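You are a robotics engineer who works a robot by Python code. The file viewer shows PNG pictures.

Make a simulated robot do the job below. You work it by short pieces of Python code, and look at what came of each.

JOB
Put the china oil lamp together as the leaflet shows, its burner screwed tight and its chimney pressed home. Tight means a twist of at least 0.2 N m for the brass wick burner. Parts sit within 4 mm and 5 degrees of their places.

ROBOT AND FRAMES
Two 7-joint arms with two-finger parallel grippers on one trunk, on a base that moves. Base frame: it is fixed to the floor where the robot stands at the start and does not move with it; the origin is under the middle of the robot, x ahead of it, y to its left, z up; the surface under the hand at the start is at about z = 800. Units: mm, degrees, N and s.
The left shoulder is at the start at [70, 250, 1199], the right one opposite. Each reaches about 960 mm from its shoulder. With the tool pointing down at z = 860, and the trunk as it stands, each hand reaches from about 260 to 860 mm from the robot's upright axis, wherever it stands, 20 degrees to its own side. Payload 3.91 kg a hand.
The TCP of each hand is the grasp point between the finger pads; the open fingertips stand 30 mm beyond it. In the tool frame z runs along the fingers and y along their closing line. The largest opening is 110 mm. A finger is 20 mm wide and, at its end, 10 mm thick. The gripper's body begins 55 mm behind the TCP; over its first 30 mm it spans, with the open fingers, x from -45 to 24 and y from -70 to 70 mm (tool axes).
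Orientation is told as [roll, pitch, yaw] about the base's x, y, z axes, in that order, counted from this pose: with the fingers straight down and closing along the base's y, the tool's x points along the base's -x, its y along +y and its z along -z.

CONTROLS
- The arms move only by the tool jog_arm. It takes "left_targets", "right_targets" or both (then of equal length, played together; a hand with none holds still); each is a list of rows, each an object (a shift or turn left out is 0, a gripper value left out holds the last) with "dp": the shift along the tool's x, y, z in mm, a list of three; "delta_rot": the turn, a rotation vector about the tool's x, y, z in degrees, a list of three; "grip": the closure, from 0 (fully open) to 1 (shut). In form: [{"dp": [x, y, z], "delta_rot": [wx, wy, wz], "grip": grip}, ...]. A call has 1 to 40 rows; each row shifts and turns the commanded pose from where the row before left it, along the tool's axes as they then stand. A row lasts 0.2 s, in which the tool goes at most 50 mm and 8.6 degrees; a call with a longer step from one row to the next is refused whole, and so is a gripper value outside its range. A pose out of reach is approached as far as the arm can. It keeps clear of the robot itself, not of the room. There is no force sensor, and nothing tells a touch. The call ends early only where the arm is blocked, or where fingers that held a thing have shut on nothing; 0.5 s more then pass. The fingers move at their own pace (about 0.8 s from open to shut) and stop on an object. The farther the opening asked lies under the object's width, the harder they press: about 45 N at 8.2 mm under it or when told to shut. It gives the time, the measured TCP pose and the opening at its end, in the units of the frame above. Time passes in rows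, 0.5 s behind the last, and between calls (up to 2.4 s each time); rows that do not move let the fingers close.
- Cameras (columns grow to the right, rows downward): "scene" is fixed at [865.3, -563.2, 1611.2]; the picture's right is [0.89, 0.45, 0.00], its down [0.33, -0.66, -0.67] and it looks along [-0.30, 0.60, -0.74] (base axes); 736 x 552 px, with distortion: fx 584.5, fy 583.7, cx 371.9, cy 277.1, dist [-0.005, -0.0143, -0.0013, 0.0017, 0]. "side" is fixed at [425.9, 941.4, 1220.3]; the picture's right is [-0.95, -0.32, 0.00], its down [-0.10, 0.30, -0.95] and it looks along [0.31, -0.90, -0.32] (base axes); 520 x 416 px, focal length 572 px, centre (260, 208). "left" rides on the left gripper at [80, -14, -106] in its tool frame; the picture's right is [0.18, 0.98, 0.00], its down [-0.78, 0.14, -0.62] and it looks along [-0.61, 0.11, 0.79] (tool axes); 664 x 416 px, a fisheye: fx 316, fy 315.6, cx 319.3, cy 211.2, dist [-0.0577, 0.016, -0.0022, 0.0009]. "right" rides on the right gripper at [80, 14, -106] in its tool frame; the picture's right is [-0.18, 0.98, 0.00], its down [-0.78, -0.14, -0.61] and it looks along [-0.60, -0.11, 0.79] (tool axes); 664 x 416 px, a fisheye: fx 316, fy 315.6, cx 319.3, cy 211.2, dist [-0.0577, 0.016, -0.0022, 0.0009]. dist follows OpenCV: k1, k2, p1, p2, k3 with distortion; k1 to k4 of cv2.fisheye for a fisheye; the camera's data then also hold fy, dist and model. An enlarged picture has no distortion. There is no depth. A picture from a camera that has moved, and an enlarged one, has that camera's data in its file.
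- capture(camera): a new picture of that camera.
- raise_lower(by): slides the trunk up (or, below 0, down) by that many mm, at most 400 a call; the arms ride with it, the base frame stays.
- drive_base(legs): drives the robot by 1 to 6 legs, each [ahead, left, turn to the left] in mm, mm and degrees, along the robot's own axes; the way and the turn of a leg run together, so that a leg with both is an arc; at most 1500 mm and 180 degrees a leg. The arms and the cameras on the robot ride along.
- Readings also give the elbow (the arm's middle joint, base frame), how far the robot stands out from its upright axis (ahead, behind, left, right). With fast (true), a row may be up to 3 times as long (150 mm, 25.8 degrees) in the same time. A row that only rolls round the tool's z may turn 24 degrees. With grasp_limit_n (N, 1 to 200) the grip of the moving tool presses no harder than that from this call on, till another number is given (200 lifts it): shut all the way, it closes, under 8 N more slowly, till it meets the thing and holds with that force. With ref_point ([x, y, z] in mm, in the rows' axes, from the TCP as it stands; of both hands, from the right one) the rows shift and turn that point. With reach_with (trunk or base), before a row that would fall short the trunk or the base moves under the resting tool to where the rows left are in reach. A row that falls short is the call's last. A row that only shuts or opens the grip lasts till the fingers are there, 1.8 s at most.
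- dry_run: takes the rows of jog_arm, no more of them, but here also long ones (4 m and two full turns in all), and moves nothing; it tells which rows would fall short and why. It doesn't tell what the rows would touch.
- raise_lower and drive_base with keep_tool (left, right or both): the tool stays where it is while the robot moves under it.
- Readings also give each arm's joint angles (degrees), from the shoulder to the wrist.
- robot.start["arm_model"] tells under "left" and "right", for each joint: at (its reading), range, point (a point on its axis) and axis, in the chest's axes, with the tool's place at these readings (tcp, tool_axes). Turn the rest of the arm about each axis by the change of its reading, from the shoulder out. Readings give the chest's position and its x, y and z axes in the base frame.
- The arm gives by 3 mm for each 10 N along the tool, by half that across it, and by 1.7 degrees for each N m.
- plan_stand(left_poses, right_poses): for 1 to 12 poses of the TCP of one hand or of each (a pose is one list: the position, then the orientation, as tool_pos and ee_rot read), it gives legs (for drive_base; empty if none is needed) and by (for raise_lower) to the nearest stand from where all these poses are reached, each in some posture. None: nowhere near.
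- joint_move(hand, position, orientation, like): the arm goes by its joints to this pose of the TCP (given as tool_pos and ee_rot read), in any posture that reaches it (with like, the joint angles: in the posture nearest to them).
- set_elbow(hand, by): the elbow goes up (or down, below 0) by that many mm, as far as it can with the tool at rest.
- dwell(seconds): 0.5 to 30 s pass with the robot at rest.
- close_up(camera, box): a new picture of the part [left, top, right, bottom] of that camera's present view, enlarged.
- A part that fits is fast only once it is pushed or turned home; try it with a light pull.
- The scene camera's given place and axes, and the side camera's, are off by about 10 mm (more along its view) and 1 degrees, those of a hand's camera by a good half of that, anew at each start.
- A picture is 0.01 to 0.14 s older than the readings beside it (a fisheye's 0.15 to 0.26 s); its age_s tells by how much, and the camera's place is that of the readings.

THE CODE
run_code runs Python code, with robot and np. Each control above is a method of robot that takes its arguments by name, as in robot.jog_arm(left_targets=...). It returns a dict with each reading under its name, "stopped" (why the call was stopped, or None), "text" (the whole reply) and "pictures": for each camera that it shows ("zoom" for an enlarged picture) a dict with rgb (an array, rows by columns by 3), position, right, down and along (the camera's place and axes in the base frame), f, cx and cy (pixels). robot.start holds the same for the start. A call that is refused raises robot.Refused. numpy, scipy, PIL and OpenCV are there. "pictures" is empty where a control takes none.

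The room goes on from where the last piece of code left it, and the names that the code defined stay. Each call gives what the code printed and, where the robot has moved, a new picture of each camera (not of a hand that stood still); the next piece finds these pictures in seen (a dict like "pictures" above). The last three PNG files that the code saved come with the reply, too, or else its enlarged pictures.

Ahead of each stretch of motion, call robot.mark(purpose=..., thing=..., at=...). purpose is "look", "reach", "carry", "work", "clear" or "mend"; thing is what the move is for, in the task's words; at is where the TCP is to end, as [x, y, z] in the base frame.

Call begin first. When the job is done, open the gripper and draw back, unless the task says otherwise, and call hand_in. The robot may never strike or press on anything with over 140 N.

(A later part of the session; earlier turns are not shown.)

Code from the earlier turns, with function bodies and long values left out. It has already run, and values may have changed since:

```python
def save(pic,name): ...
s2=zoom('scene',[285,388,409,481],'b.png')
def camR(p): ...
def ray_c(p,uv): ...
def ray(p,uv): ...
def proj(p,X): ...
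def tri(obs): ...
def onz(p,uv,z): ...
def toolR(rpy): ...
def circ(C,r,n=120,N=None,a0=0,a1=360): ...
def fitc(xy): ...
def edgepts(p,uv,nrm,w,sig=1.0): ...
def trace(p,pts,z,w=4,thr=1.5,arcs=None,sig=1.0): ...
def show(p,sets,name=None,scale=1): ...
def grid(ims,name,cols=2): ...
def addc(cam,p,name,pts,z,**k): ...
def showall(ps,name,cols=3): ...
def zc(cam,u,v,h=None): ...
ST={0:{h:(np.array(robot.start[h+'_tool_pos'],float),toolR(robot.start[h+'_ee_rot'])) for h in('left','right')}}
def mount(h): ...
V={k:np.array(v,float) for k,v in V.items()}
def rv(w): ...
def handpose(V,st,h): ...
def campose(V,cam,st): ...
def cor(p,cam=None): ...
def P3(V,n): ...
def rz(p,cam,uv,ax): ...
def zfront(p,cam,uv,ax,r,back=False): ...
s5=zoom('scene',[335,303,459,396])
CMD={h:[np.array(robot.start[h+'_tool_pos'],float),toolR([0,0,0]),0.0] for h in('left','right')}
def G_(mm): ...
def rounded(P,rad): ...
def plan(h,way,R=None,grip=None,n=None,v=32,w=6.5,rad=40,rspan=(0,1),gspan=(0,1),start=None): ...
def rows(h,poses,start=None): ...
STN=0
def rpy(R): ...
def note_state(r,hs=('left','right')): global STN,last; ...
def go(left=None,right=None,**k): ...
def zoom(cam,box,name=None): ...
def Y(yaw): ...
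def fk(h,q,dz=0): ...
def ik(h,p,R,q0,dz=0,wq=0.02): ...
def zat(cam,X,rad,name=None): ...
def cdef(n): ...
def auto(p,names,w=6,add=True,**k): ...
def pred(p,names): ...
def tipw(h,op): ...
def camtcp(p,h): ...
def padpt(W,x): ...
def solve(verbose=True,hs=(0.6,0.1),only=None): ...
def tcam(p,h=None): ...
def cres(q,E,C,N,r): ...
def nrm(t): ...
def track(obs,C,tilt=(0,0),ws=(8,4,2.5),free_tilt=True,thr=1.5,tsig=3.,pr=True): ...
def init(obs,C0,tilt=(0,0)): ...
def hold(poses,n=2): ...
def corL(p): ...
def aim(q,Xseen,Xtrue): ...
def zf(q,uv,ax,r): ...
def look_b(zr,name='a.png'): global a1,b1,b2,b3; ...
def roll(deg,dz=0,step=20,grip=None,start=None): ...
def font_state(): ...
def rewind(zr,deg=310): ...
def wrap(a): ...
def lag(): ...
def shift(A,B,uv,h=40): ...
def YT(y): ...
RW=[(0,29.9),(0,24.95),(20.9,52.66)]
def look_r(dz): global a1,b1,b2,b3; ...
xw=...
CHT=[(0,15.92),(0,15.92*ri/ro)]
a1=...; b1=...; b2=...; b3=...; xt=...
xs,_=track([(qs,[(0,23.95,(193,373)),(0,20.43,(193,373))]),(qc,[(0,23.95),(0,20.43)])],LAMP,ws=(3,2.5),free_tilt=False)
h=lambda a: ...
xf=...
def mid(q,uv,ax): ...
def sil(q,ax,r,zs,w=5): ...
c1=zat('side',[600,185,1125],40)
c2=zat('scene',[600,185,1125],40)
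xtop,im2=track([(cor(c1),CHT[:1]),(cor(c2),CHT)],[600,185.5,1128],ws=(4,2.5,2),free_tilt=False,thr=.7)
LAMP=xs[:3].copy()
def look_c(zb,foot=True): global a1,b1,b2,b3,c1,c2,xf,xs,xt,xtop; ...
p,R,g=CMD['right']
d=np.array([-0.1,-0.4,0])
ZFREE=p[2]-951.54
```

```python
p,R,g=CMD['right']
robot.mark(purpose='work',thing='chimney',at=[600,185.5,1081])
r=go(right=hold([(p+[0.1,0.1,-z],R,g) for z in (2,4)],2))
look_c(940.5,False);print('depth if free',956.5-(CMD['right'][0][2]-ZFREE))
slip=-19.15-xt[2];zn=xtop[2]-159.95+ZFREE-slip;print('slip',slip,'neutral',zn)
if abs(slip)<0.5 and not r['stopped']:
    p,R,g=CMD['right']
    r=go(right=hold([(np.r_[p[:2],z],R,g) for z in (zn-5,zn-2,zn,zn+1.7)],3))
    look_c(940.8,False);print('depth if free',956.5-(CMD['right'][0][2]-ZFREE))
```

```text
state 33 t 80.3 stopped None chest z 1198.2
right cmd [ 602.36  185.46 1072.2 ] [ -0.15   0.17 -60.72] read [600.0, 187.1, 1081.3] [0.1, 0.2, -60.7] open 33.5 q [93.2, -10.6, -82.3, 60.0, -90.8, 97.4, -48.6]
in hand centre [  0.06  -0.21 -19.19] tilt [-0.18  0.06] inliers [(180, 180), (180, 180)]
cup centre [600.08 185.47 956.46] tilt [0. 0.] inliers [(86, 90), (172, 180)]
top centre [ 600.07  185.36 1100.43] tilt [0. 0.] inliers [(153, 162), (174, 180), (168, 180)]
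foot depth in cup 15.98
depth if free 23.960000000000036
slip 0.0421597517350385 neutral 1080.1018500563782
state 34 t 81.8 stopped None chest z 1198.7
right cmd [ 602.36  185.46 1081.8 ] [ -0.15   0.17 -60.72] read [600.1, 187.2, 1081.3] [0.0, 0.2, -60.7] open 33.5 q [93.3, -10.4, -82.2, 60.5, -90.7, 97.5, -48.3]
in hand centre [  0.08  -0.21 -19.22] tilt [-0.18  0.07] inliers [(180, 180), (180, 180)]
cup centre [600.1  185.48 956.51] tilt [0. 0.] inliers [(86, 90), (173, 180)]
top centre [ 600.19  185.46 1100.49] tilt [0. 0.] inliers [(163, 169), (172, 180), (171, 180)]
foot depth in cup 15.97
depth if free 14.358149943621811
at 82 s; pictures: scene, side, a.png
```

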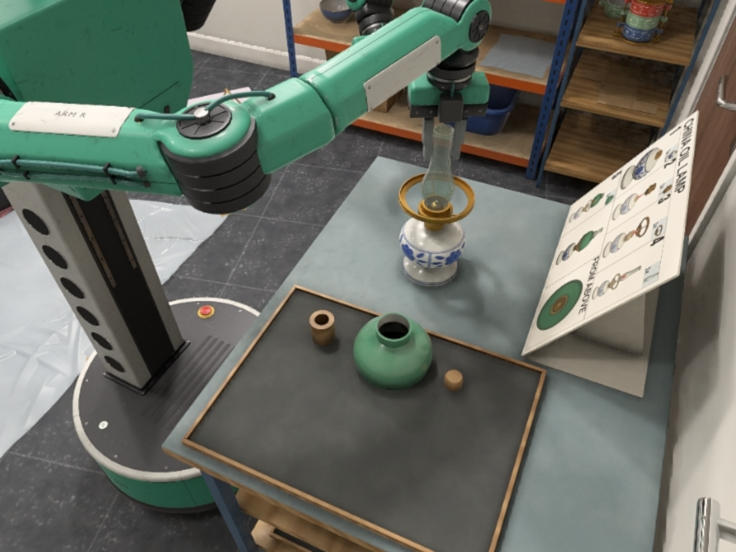

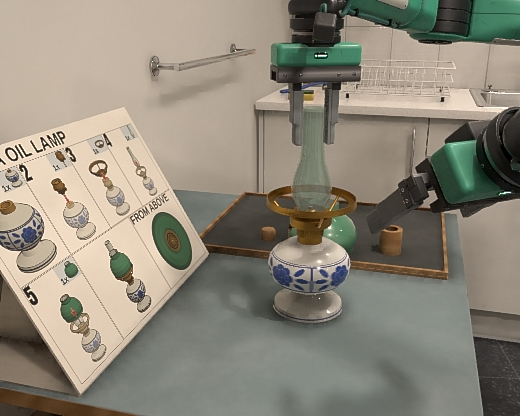

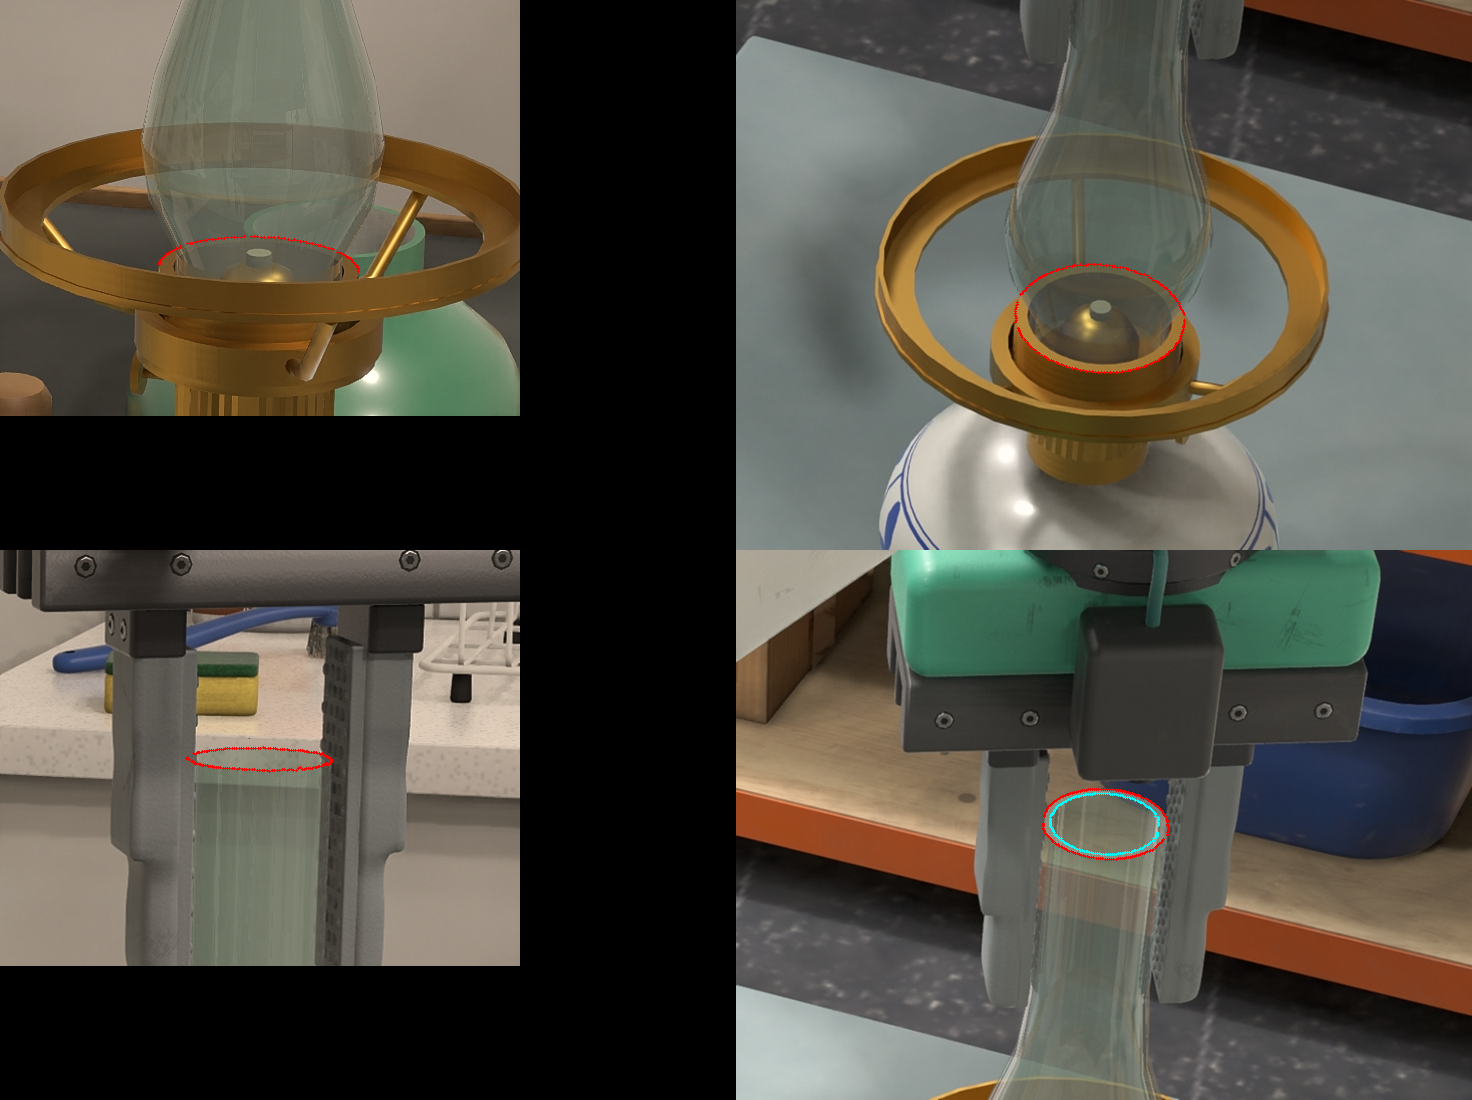

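```python
p,R,g=CMD['right']
robot.mark(purpose='clear',thing='chimney',at=[600,185.5,1150])
r=go(right=hold([(p,R,G_(78))],1))
look_c(940.5,False)
SH=cdef('sh_o')[0]
b=zat('scene',SH,50);xsh,_=track([(cor(b),[(0,27.96),(0,25.06)])],SH,ws=(5,3),free_tilt=False);print('shade',onz(cor(b),proj(cor(b),xsh[:3]),SH[2]),SH)
seq=[[600,186,1160],[630,-41,1100],[630,-41,908],[630,-41,1150],[620,40,1232],[602,186,1232],[602,186,1069]]
print(robot.dry_run(right_targets=rows('right',[(np.array(q,float),R,0.3) for q in seq]))['text'])
```

```text
state 35 t 83.0 stopped None chest z 1198.8
right cmd [ 602.36  185.46 1081.8 ] [ -0.15   0.17 -60.72] read [600.2, 187.6, 1083.1] [0.0, 0.2, -60.7] open 77.7 q [93.5, -10.6, -82.2, 60.2, -90.6, 97.7, -48.4]
in hand centre [  2.01   0.25 -21.34] tilt [ 3.01 -0.96] inliers [(94, 94), (130, 130)]
cup centre [600.07 185.48 956.5 ] tilt [0. 0.] inliers [(87, 90), (171, 180)]
top centre [ 599.99  185.46 1100.47] tilt [0. 0.] inliers [(179, 180), (176, 179), (171, 180)]
foot depth in cup 15.98
centre [629.63 -41.13 891.97] tilt [0. 0.] inliers [(160, 169), (174, 180)]
shade [[629.8  -41.5  892.48]] [629.76 -41.45 892.48]
every row is in reach
at 83 s; pictures: scene, right, side, a.png
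```

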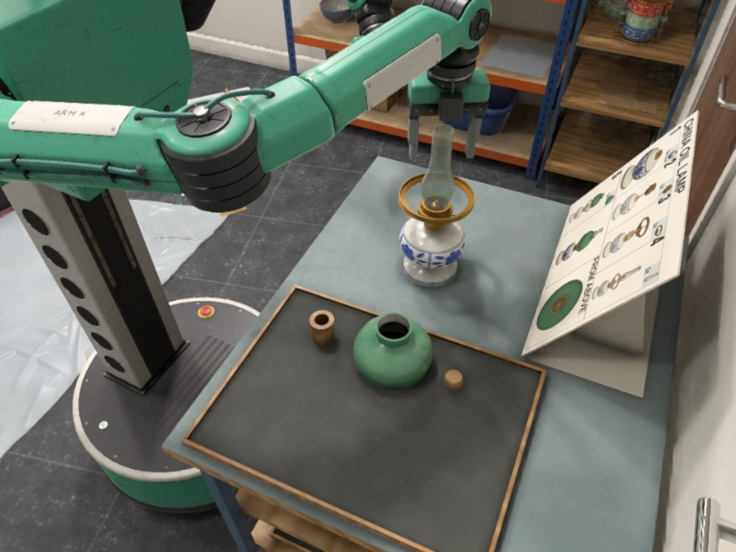

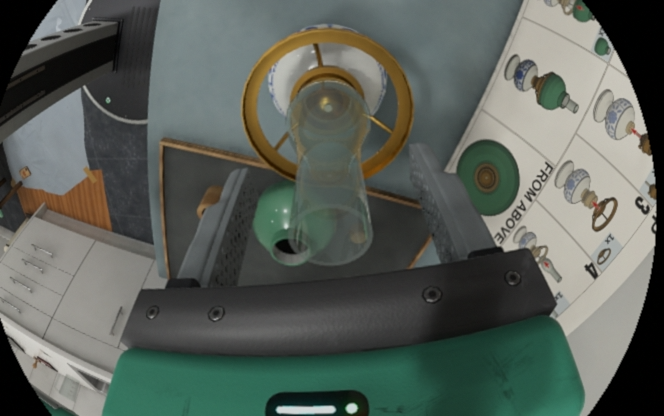

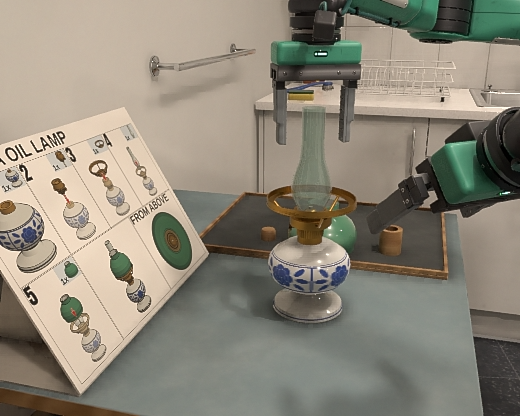

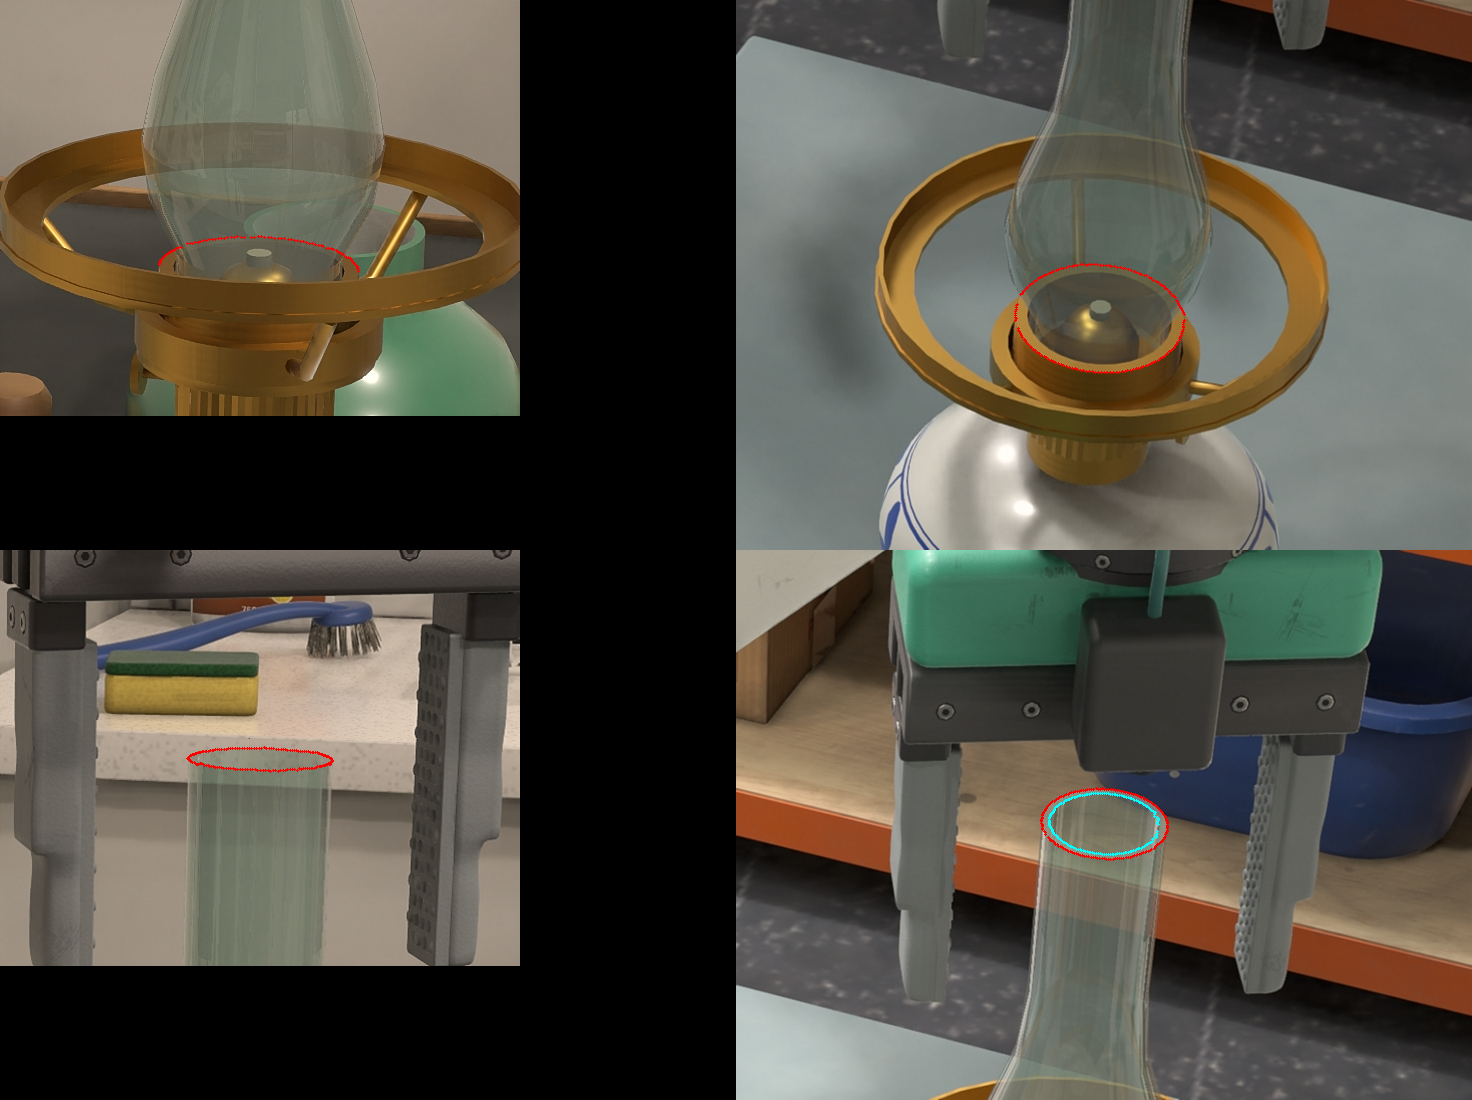

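```python
CTOP=xtop[:3].copy()
p,R,g=CMD['right'];tgt=np.r_[SH[:2],935]+[1.3,-0.8,-1.3]
pr=hold(plan('right',[p+[0,0,85],[615,80,1167],np.r_[tgt[:2],1050],tgt],rad=[35,60,60],v=36),3)
print(np.array([q[0] for q in pr]).round(0).tolist())
t=robot.dry_run(right_targets=rows('right',pr))['text'];print(len(pr),t)
SHT=[(0,27.96),(0,25.06)]
if 'every row' in t:
    robot.mark(purpose='reach',thing='shade',at=[629.8,-41.5,908.5])
    r=go(right=pr)
    a1=zoom('right',[260,90,400,230]);T,R=ST[STN]['right'];C=R.T@(SH-T);print(C)
    xt,im=track([(tcam(a1),SHT)],C,ws=(9,5,3));grid(im,'a.png',1)
```

```text
[[602.0, 185.0, 1086.0], [602.0, 185.0, 1099.0], [602.0, 185.0, 1119.0], [603.0, 183.0, 1148.0], [606.0, 155.0, 1167.0], [610.0, 120.0, 1166.0], [614.0, 86.0, 1158.0], [618.0, 55.0, 1141.0], [622.0, 29.0, 1118.0], [625.0, 3.0, 1093.0], [628.0, -20.0, 1067.0], [630.0, -35.0, 1035.0], [631.0, -42.0, 1000.0], [631.0, -42.0, 971.0], [631.0, -42.0, 950.0], [631.0, -42.0, 938.0], [631.0, -42.0, 934.0], [631.0, -42.0, 934.0], [631.0, -42.0, 934.0], [631.0, -42.0, 934.0]]
20 every row is in reach
state 36 t 87.1 stopped None chest z 1198.6
right cmd [631.06 -42.25 933.7 ] [ -0.15   0.17 -60.72] read [629.6, -42.1, 935.8] [0.0, 0.2, -60.7] open 77.7 q [82.2, 20.1, -89.4, 84.3, -97.1, 87.1, -55.0]
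[ 0.34  0.46 43.32]
centre [ 0.7   0.49 42.89] tilt [-0.2   0.15] inliers [(173, 173), (180, 180)]
at 87 s; pictures: scene, right, side, a.png
```

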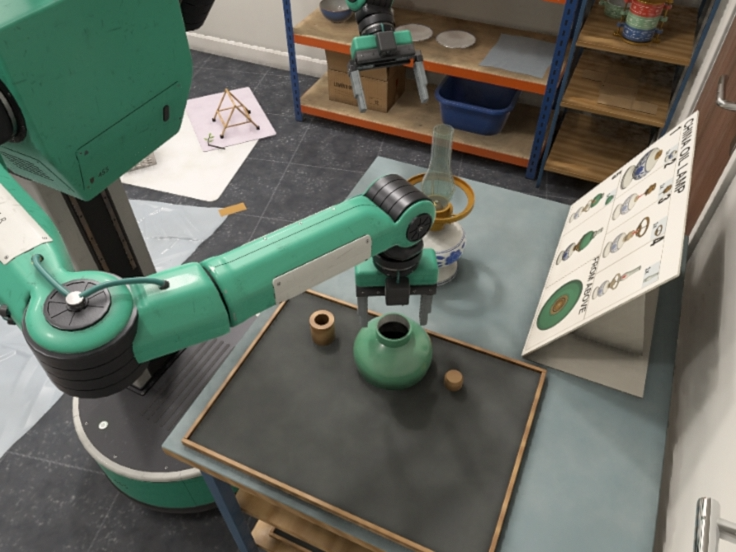

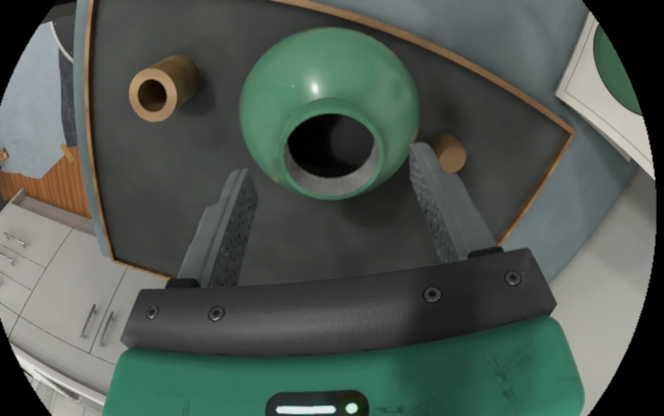

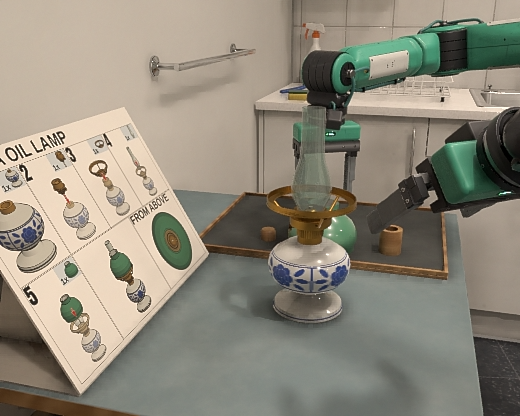

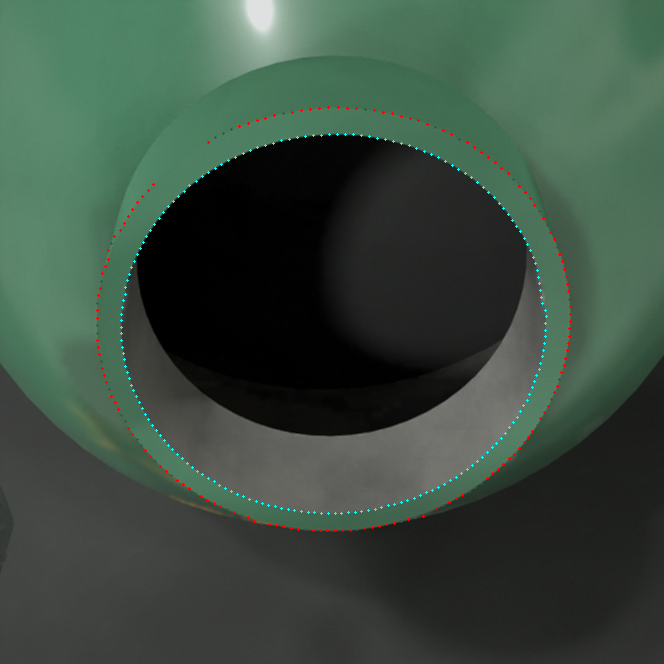

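```python
p,R,g=CMD['right'];tgt=p+R@[xt[0]+.1,xt[1]+.2,0];tgt[2]=p[2]-(xt[2]-15.3)
robot.mark(purpose='reach',thing='shade',at=[629.8,-41.5,908])
r=go(right=hold(plan('right',[tgt],n=4),2))
a1=zoom('right',[250,105,410,255]);xt,im=track([(tcam(a1),SHT)],[-.1,-.2,15.5],ws=(9,5,3))
if not r['stopped'] and np.linalg.norm(xt[:2])<1.5 and abs(xt[2]-15.5)<1.3 and abs(xt[3:]).max()<1:
    p,R,g=CMD['right']
    r=go(right=[(p,R,1.0)]*2,grasp_limit_n=30)
    a1=zoom('right',[250,105,410,255]);xt,im2=track([(tcam(a1),SHT)],xt[:3],ws=(9,5,3));im+=im2
grid(im,'a.png')
print('shade bottom radius',[np.linalg.norm(onz(cor(s5,'scene'),uv,807.4)[0,:2]-SH[:2]).round(1) for uv in[(345,514),(230,485),(460,484)]])
print('ring lip inner/outer',[np.linalg.norm(onz(cor(s2,'scene'),uv,844.5)[0,:2]-V['ring']).round(1) for uv in[(365,42),(107,285),(622,270),(365,36),(100,285),(628,270)]])
```

```text
state 37 t 88.4 stopped None chest z 1198.6
right cmd [631.28 -41.22 906.11] [ -0.15   0.17 -60.72] read [629.4, -40.0, 907.3] [0.0, 0.2, -60.7] open 77.7 q [80.2, 19.6, -90.5, 83.3, -98.7, 85.0, -55.3]
centre [-0.36 -1.15 15.9 ] tilt [-0.2   0.16] inliers [(166, 166), (180, 180)]
state 38 t 89.8 stopped None chest z 1198.6
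right cmd [631.28 -41.22 906.11] [ -0.15   0.17 -60.72] read [629.9, -40.4, 908.2] [-0.4, 0.1, -60.6] open 55.5 q [80.2, 19.4, -90.5, 82.9, -98.6, 85.3, -55.4]
centre [-0.62 -0.24 15.63] tilt [0.07 0.38] inliers [(163, 163), (180, 180)]
shade bottom radius [np.float64(59.6), np.float64(59.2), np.float64(59.0)]
ring lip inner/outer [np.float64(61.2), np.float64(61.4), np.float64(62.0), np.float64(63.0), np.float64(63.1), np.float64(63.5)]
at 90 s; pictures: scene, right, side, a.png
```

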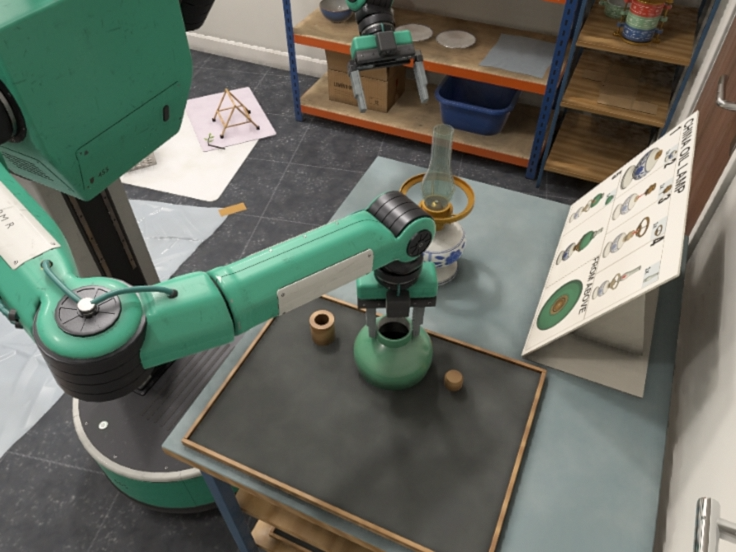

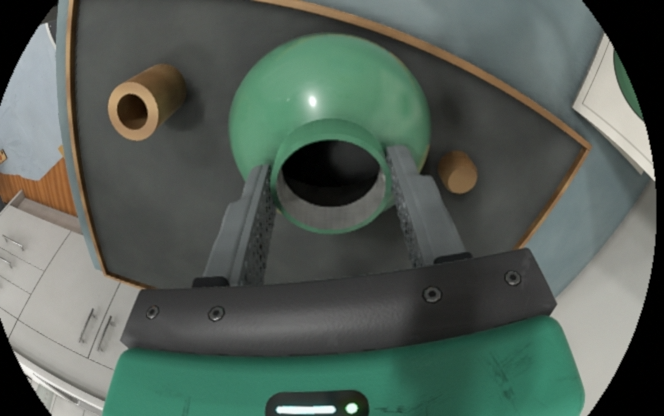

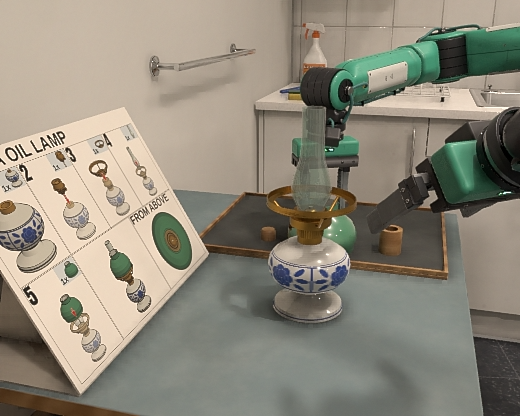

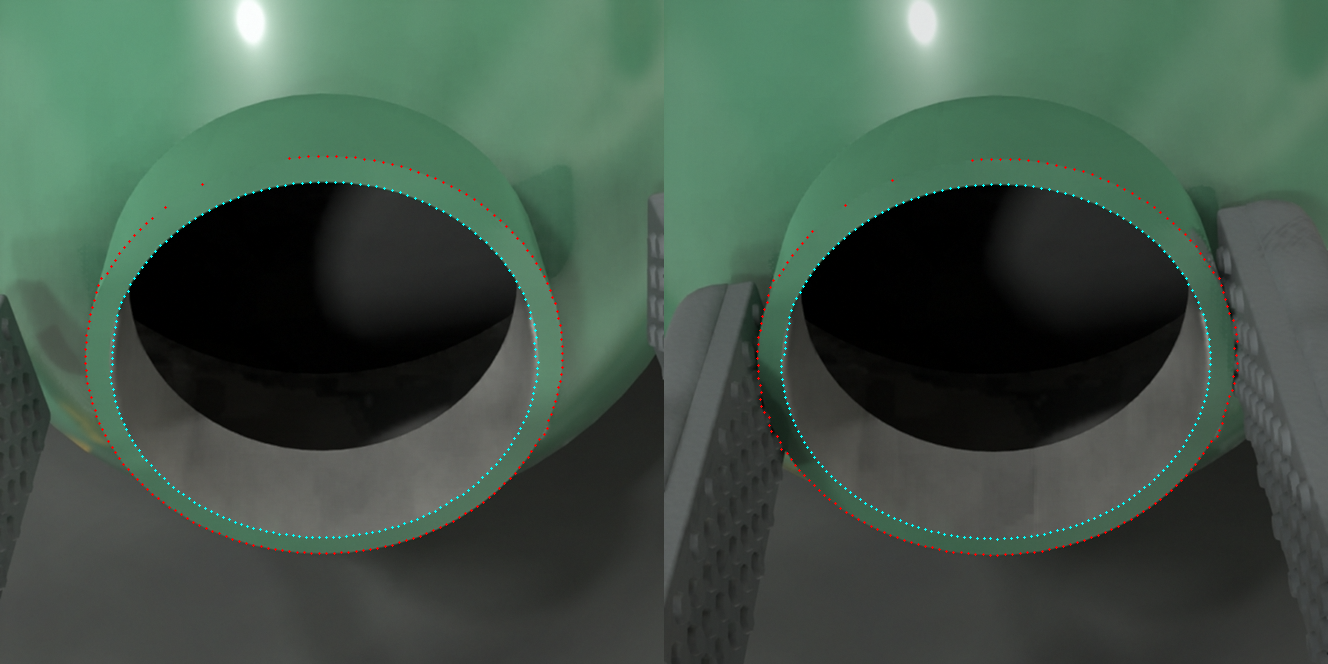

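```python
c1=zat('side',CTOP,40);c2=zat('scene',CTOP,40)
xtop,_=track([(cor(c1),CHT[:1]),(cor(c2),CHT)],CTOP,ws=(3,2.5,2),free_tilt=False,thr=.7)
p,R,g=CMD['right'];tgt=np.r_[LAMP[:2],1203]+[2.1,0.1,0]
pr=hold(plan('right',[[629,-32,1228],np.r_[tgt[:2],1228],tgt],rad=[110,25],v=33),3)
print(np.array([q[0] for q in pr]).round(0).tolist())
t=robot.dry_run(right_targets=rows('right',pr))['text'];print(len(pr),t)
def look_s():
    global a1,b1,b2,b3,xt,xw
    a1=zoom('right',[250,105,410,255]);print('in hand',end=' ');xt,im=track([(tcam(a1),SHT)],xt[:3],ws=(9,5,3))
    T,R=ST[STN]['right'];C=T+R@xt[:3]-[0,.8,0]
    b1=zat('side',C-[0,0,48],72);b2=zat('scene',C-[0,0,55],80)
    print('top',end=' ');xw,im2=track([(cor(b1),SHT),(cor(b2),SHT)],C,ws=(3,2.5,2),free_tilt=False)
    b3=zat('left',C-[0,0,75],72)
    grid(im2+im+[b3['rgb'][::-1,::-1]],'a.png')
if 'every row' in t and np.linalg.norm(xtop[:3]-CTOP)<1:
    robot.mark(purpose='carry',thing='shade',at=[600,185.5,1068])
    r=go(right=pr);look_s()
```

```text
centre [ 600.03  185.35 1100.55] tilt [0. 0.] inliers [(167, 179), (175, 179), (171, 180)]
[[631.0, -41.0, 909.0], [631.0, -41.0, 919.0], [631.0, -40.0, 934.0], [631.0, -40.0, 956.0], [631.0, -39.0, 984.0], [630.0, -38.0, 1017.0], [630.0, -37.0, 1050.0], [630.0, -36.0, 1082.0], [630.0, -35.0, 1115.0], [629.0, -32.0, 1148.0], [628.0, -21.0, 1179.0], [625.0, -1.0, 1204.0], [622.0, 27.0, 1220.0], [618.0, 59.0, 1227.0], [614.0, 91.0, 1228.0], [610.0, 124.0, 1228.0], [606.0, 151.0, 1228.0], [604.0, 173.0, 1226.0], [602.0, 184.0, 1215.0], [602.0, 186.0, 1206.0], [602.0, 186.0, 1203.0], [602.0, 186.0, 1203.0], [602.0, 186.0, 1203.0], [602.0, 186.0, 1203.0]]
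24 every row is in reach
state 39 t 94.9 stopped None chest z 1198.5
right cmd [ 602.17  185.64 1203.  ] [ -0.15   0.17 -60.72] read [600.4, 186.4, 1204.9] [-0.1, 0.2, -60.5] open 55.4 q [108.4, -12.8, -85.8, 51.9, -75.6, 100.7, -52.7]
in hand centre [-0.62 -0.24 15.64] tilt [0.04 0.37] inliers [(177, 177), (180, 180)]
top centre [ 600.65  185.49 1189.28] tilt [0. 0.] inliers [(150, 167), (169, 178), (160, 170), (173, 178)]
at 95 s; pictures: scene, right, side, a.png
```

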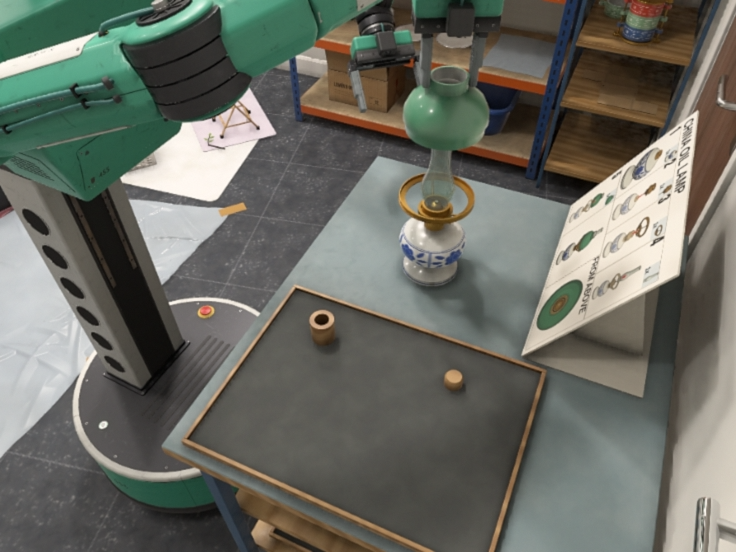

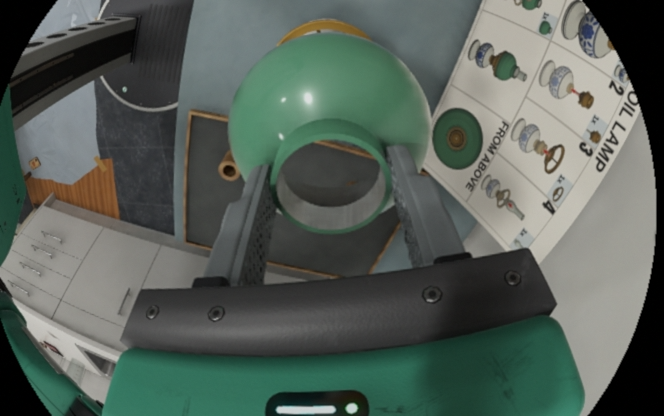

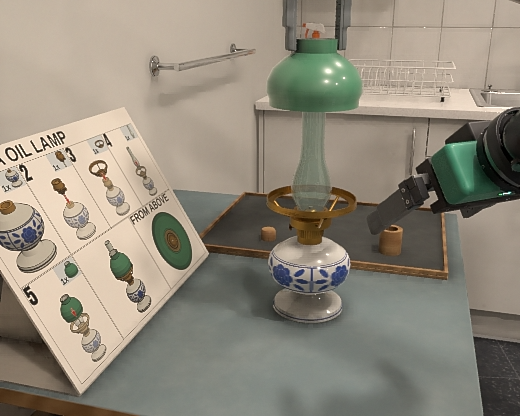

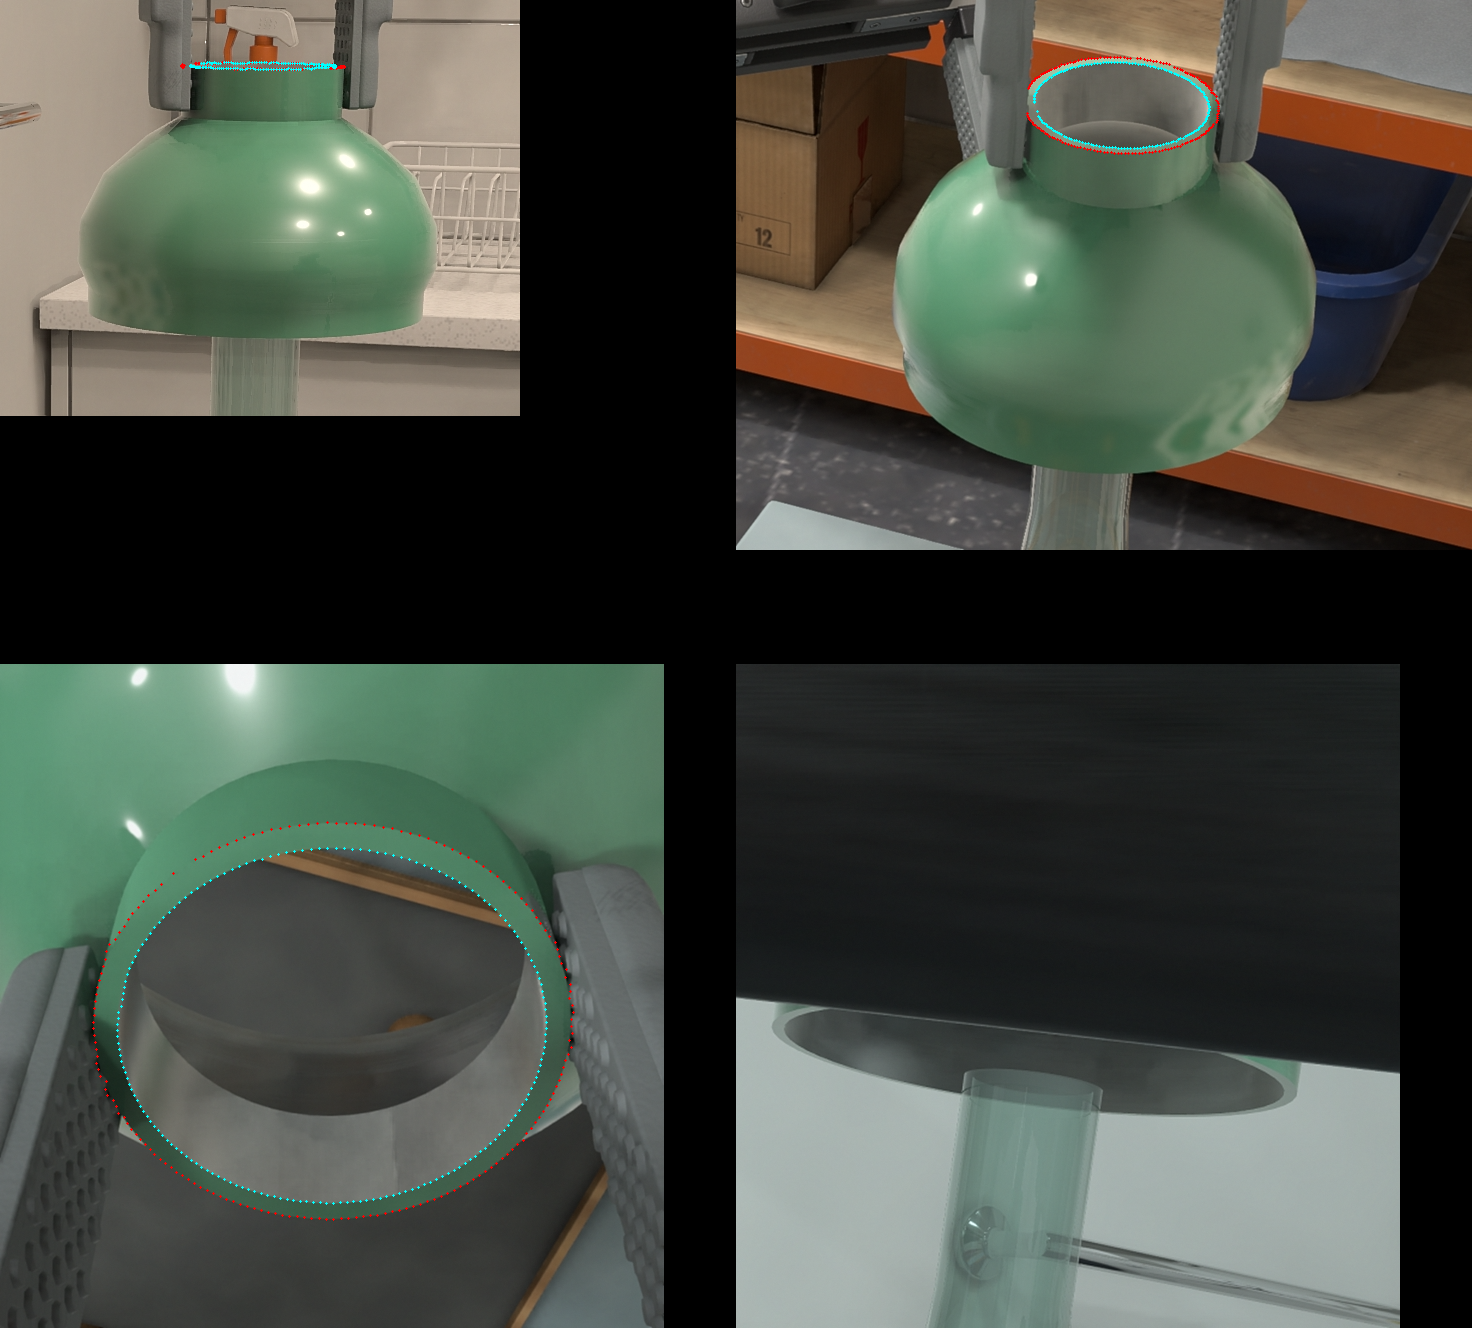

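```python
c1=zat('side',LAMP,58);c2=zat('scene',LAMP,70)
xr,_=track([(cor(c1),RW),(cor(c2),RW)],LAMP+[0,0,-9.8],ws=(3,2.5))
p,R,g=CMD['right'];d=np.r_[xr[:2]-xw[:2],-124];print(d)
robot.mark(purpose='carry',thing='shade',at=[600,185.5,1068])
r=go(right=hold(plan('right',[p+d],n=10),3));look_s()
zb=xw[2]-85
print('side',sil(cor(b1),xr[:3],60,np.linspace(zb+1.5,zb+8,12),3),'scene',sil(cor(b2),xr[:3],60,np.linspace(zb+1.5,zb+8,12),3))
ql=corL(b3);print('left shade',sil(ql,xr[:3],60,np.linspace(zb+1.5,zb+8,12),8),'ring',sil(ql,xr[:3],63.3,np.linspace(969,973.5,12),8))
```

```text
centre [599.67 185.3  946.52] tilt [-0.1   0.03] inliers [(89, 135), (79, 128), (77, 105), (108, 154), (107, 131), (166, 180)]
[  -0.98   -0.19 -124.  ]
state 40 t 97.5 stopped None chest z 1198.5
right cmd [ 601.19  185.45 1079.  ] [ -0.15   0.17 -60.72] read [598.4, 186.4, 1081.2] [-0.1, 0.2, -60.5] open 55.4 q [99.0, -10.1, -91.4, 60.8, -80.8, 91.4, -48.5]
in hand centre [-0.62 -0.23 15.65] tilt [0.03 0.39] inliers [(174, 175), (173, 174)]
top centre [ 599.26  184.69 1064.93] tilt [0. 0.] inliers [(151, 169), (71, 173), (155, 168), (179, 180)]
side (array([0.97, 0.23]), np.float64(-0.05), np.float64(59.04)) scene (array([-0.95, -0.33]), np.float64(-0.03), np.float64(59.83))
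left shade (array([0.7 , 0.71]), np.float64(0.69), np.float64(59.13)) ring (array([0.7 , 0.71]), np.float64(1.04), np.float64(61.78))
at 98 s; pictures: scene, right, side, a.png
```

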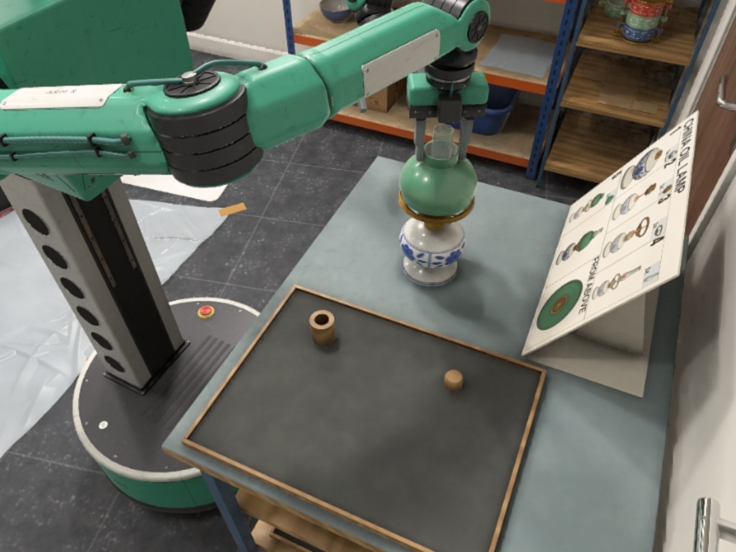

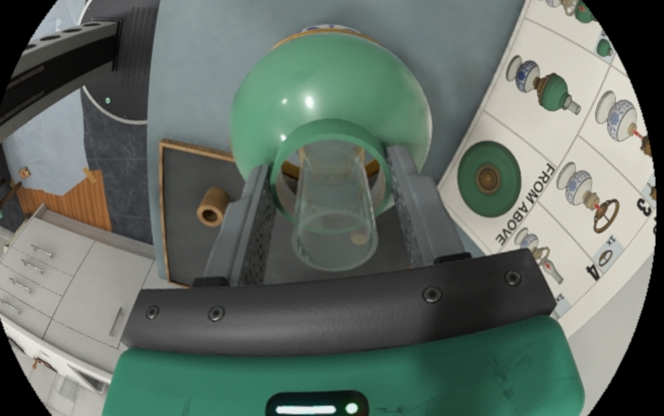

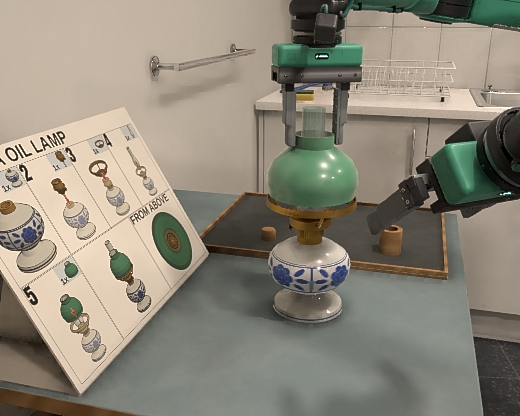

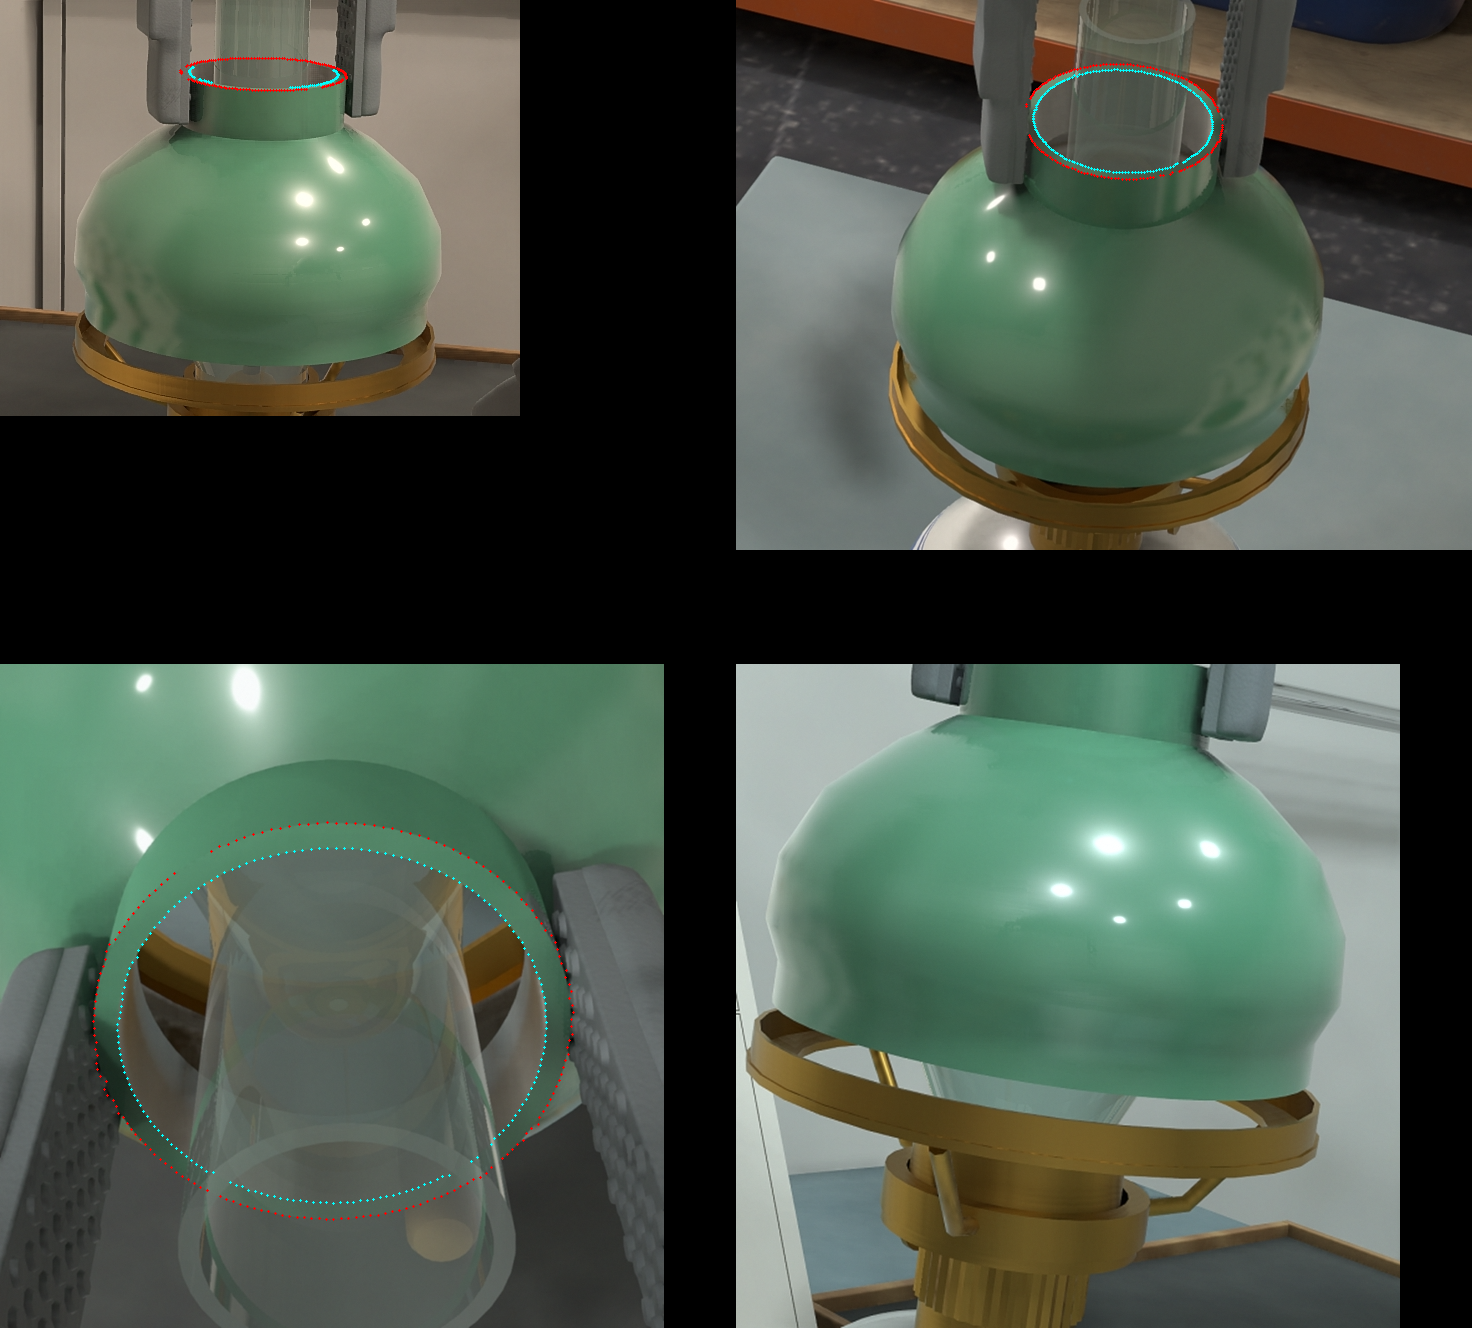

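```python
p,R,g=CMD['right'];d=np.array([0.15,0.35,0])
robot.mark(purpose='carry',thing='shade',at=[600,185.5,1068])
r=go(right=hold([(p+d+[0,0,-z],R,g) for z in (1.5,4.5,8,11,13,13.8)],2));look_s()
print('shade bottom z',xw[2]-85,'shelf',xr[2]+20.9)
```

```text
state 41 t 99.2 stopped None chest z 1198.5
right cmd [ 601.34  185.8  1065.2 ] [ -0.15   0.17 -60.72] read [598.9, 187.4, 1068.8] [-0.3, 0.2, -60.7] open 55.4 q [98.0, -10.1, -92.0, 60.9, -81.3, 90.6, -48.5]
in hand centre [-0.6  -0.24 15.63] tilt [0.07 0.38] inliers [(153, 153), (146, 146)]
top centre [ 599.24  185.1  1052.48] tilt [0. 0.] inliers [(155, 171), (89, 178), (156, 167), (180, 180)]
shade bottom z 967.4821376010739 shelf 967.4155217970057
at 99 s; pictures: scene, right, side, a.png
```

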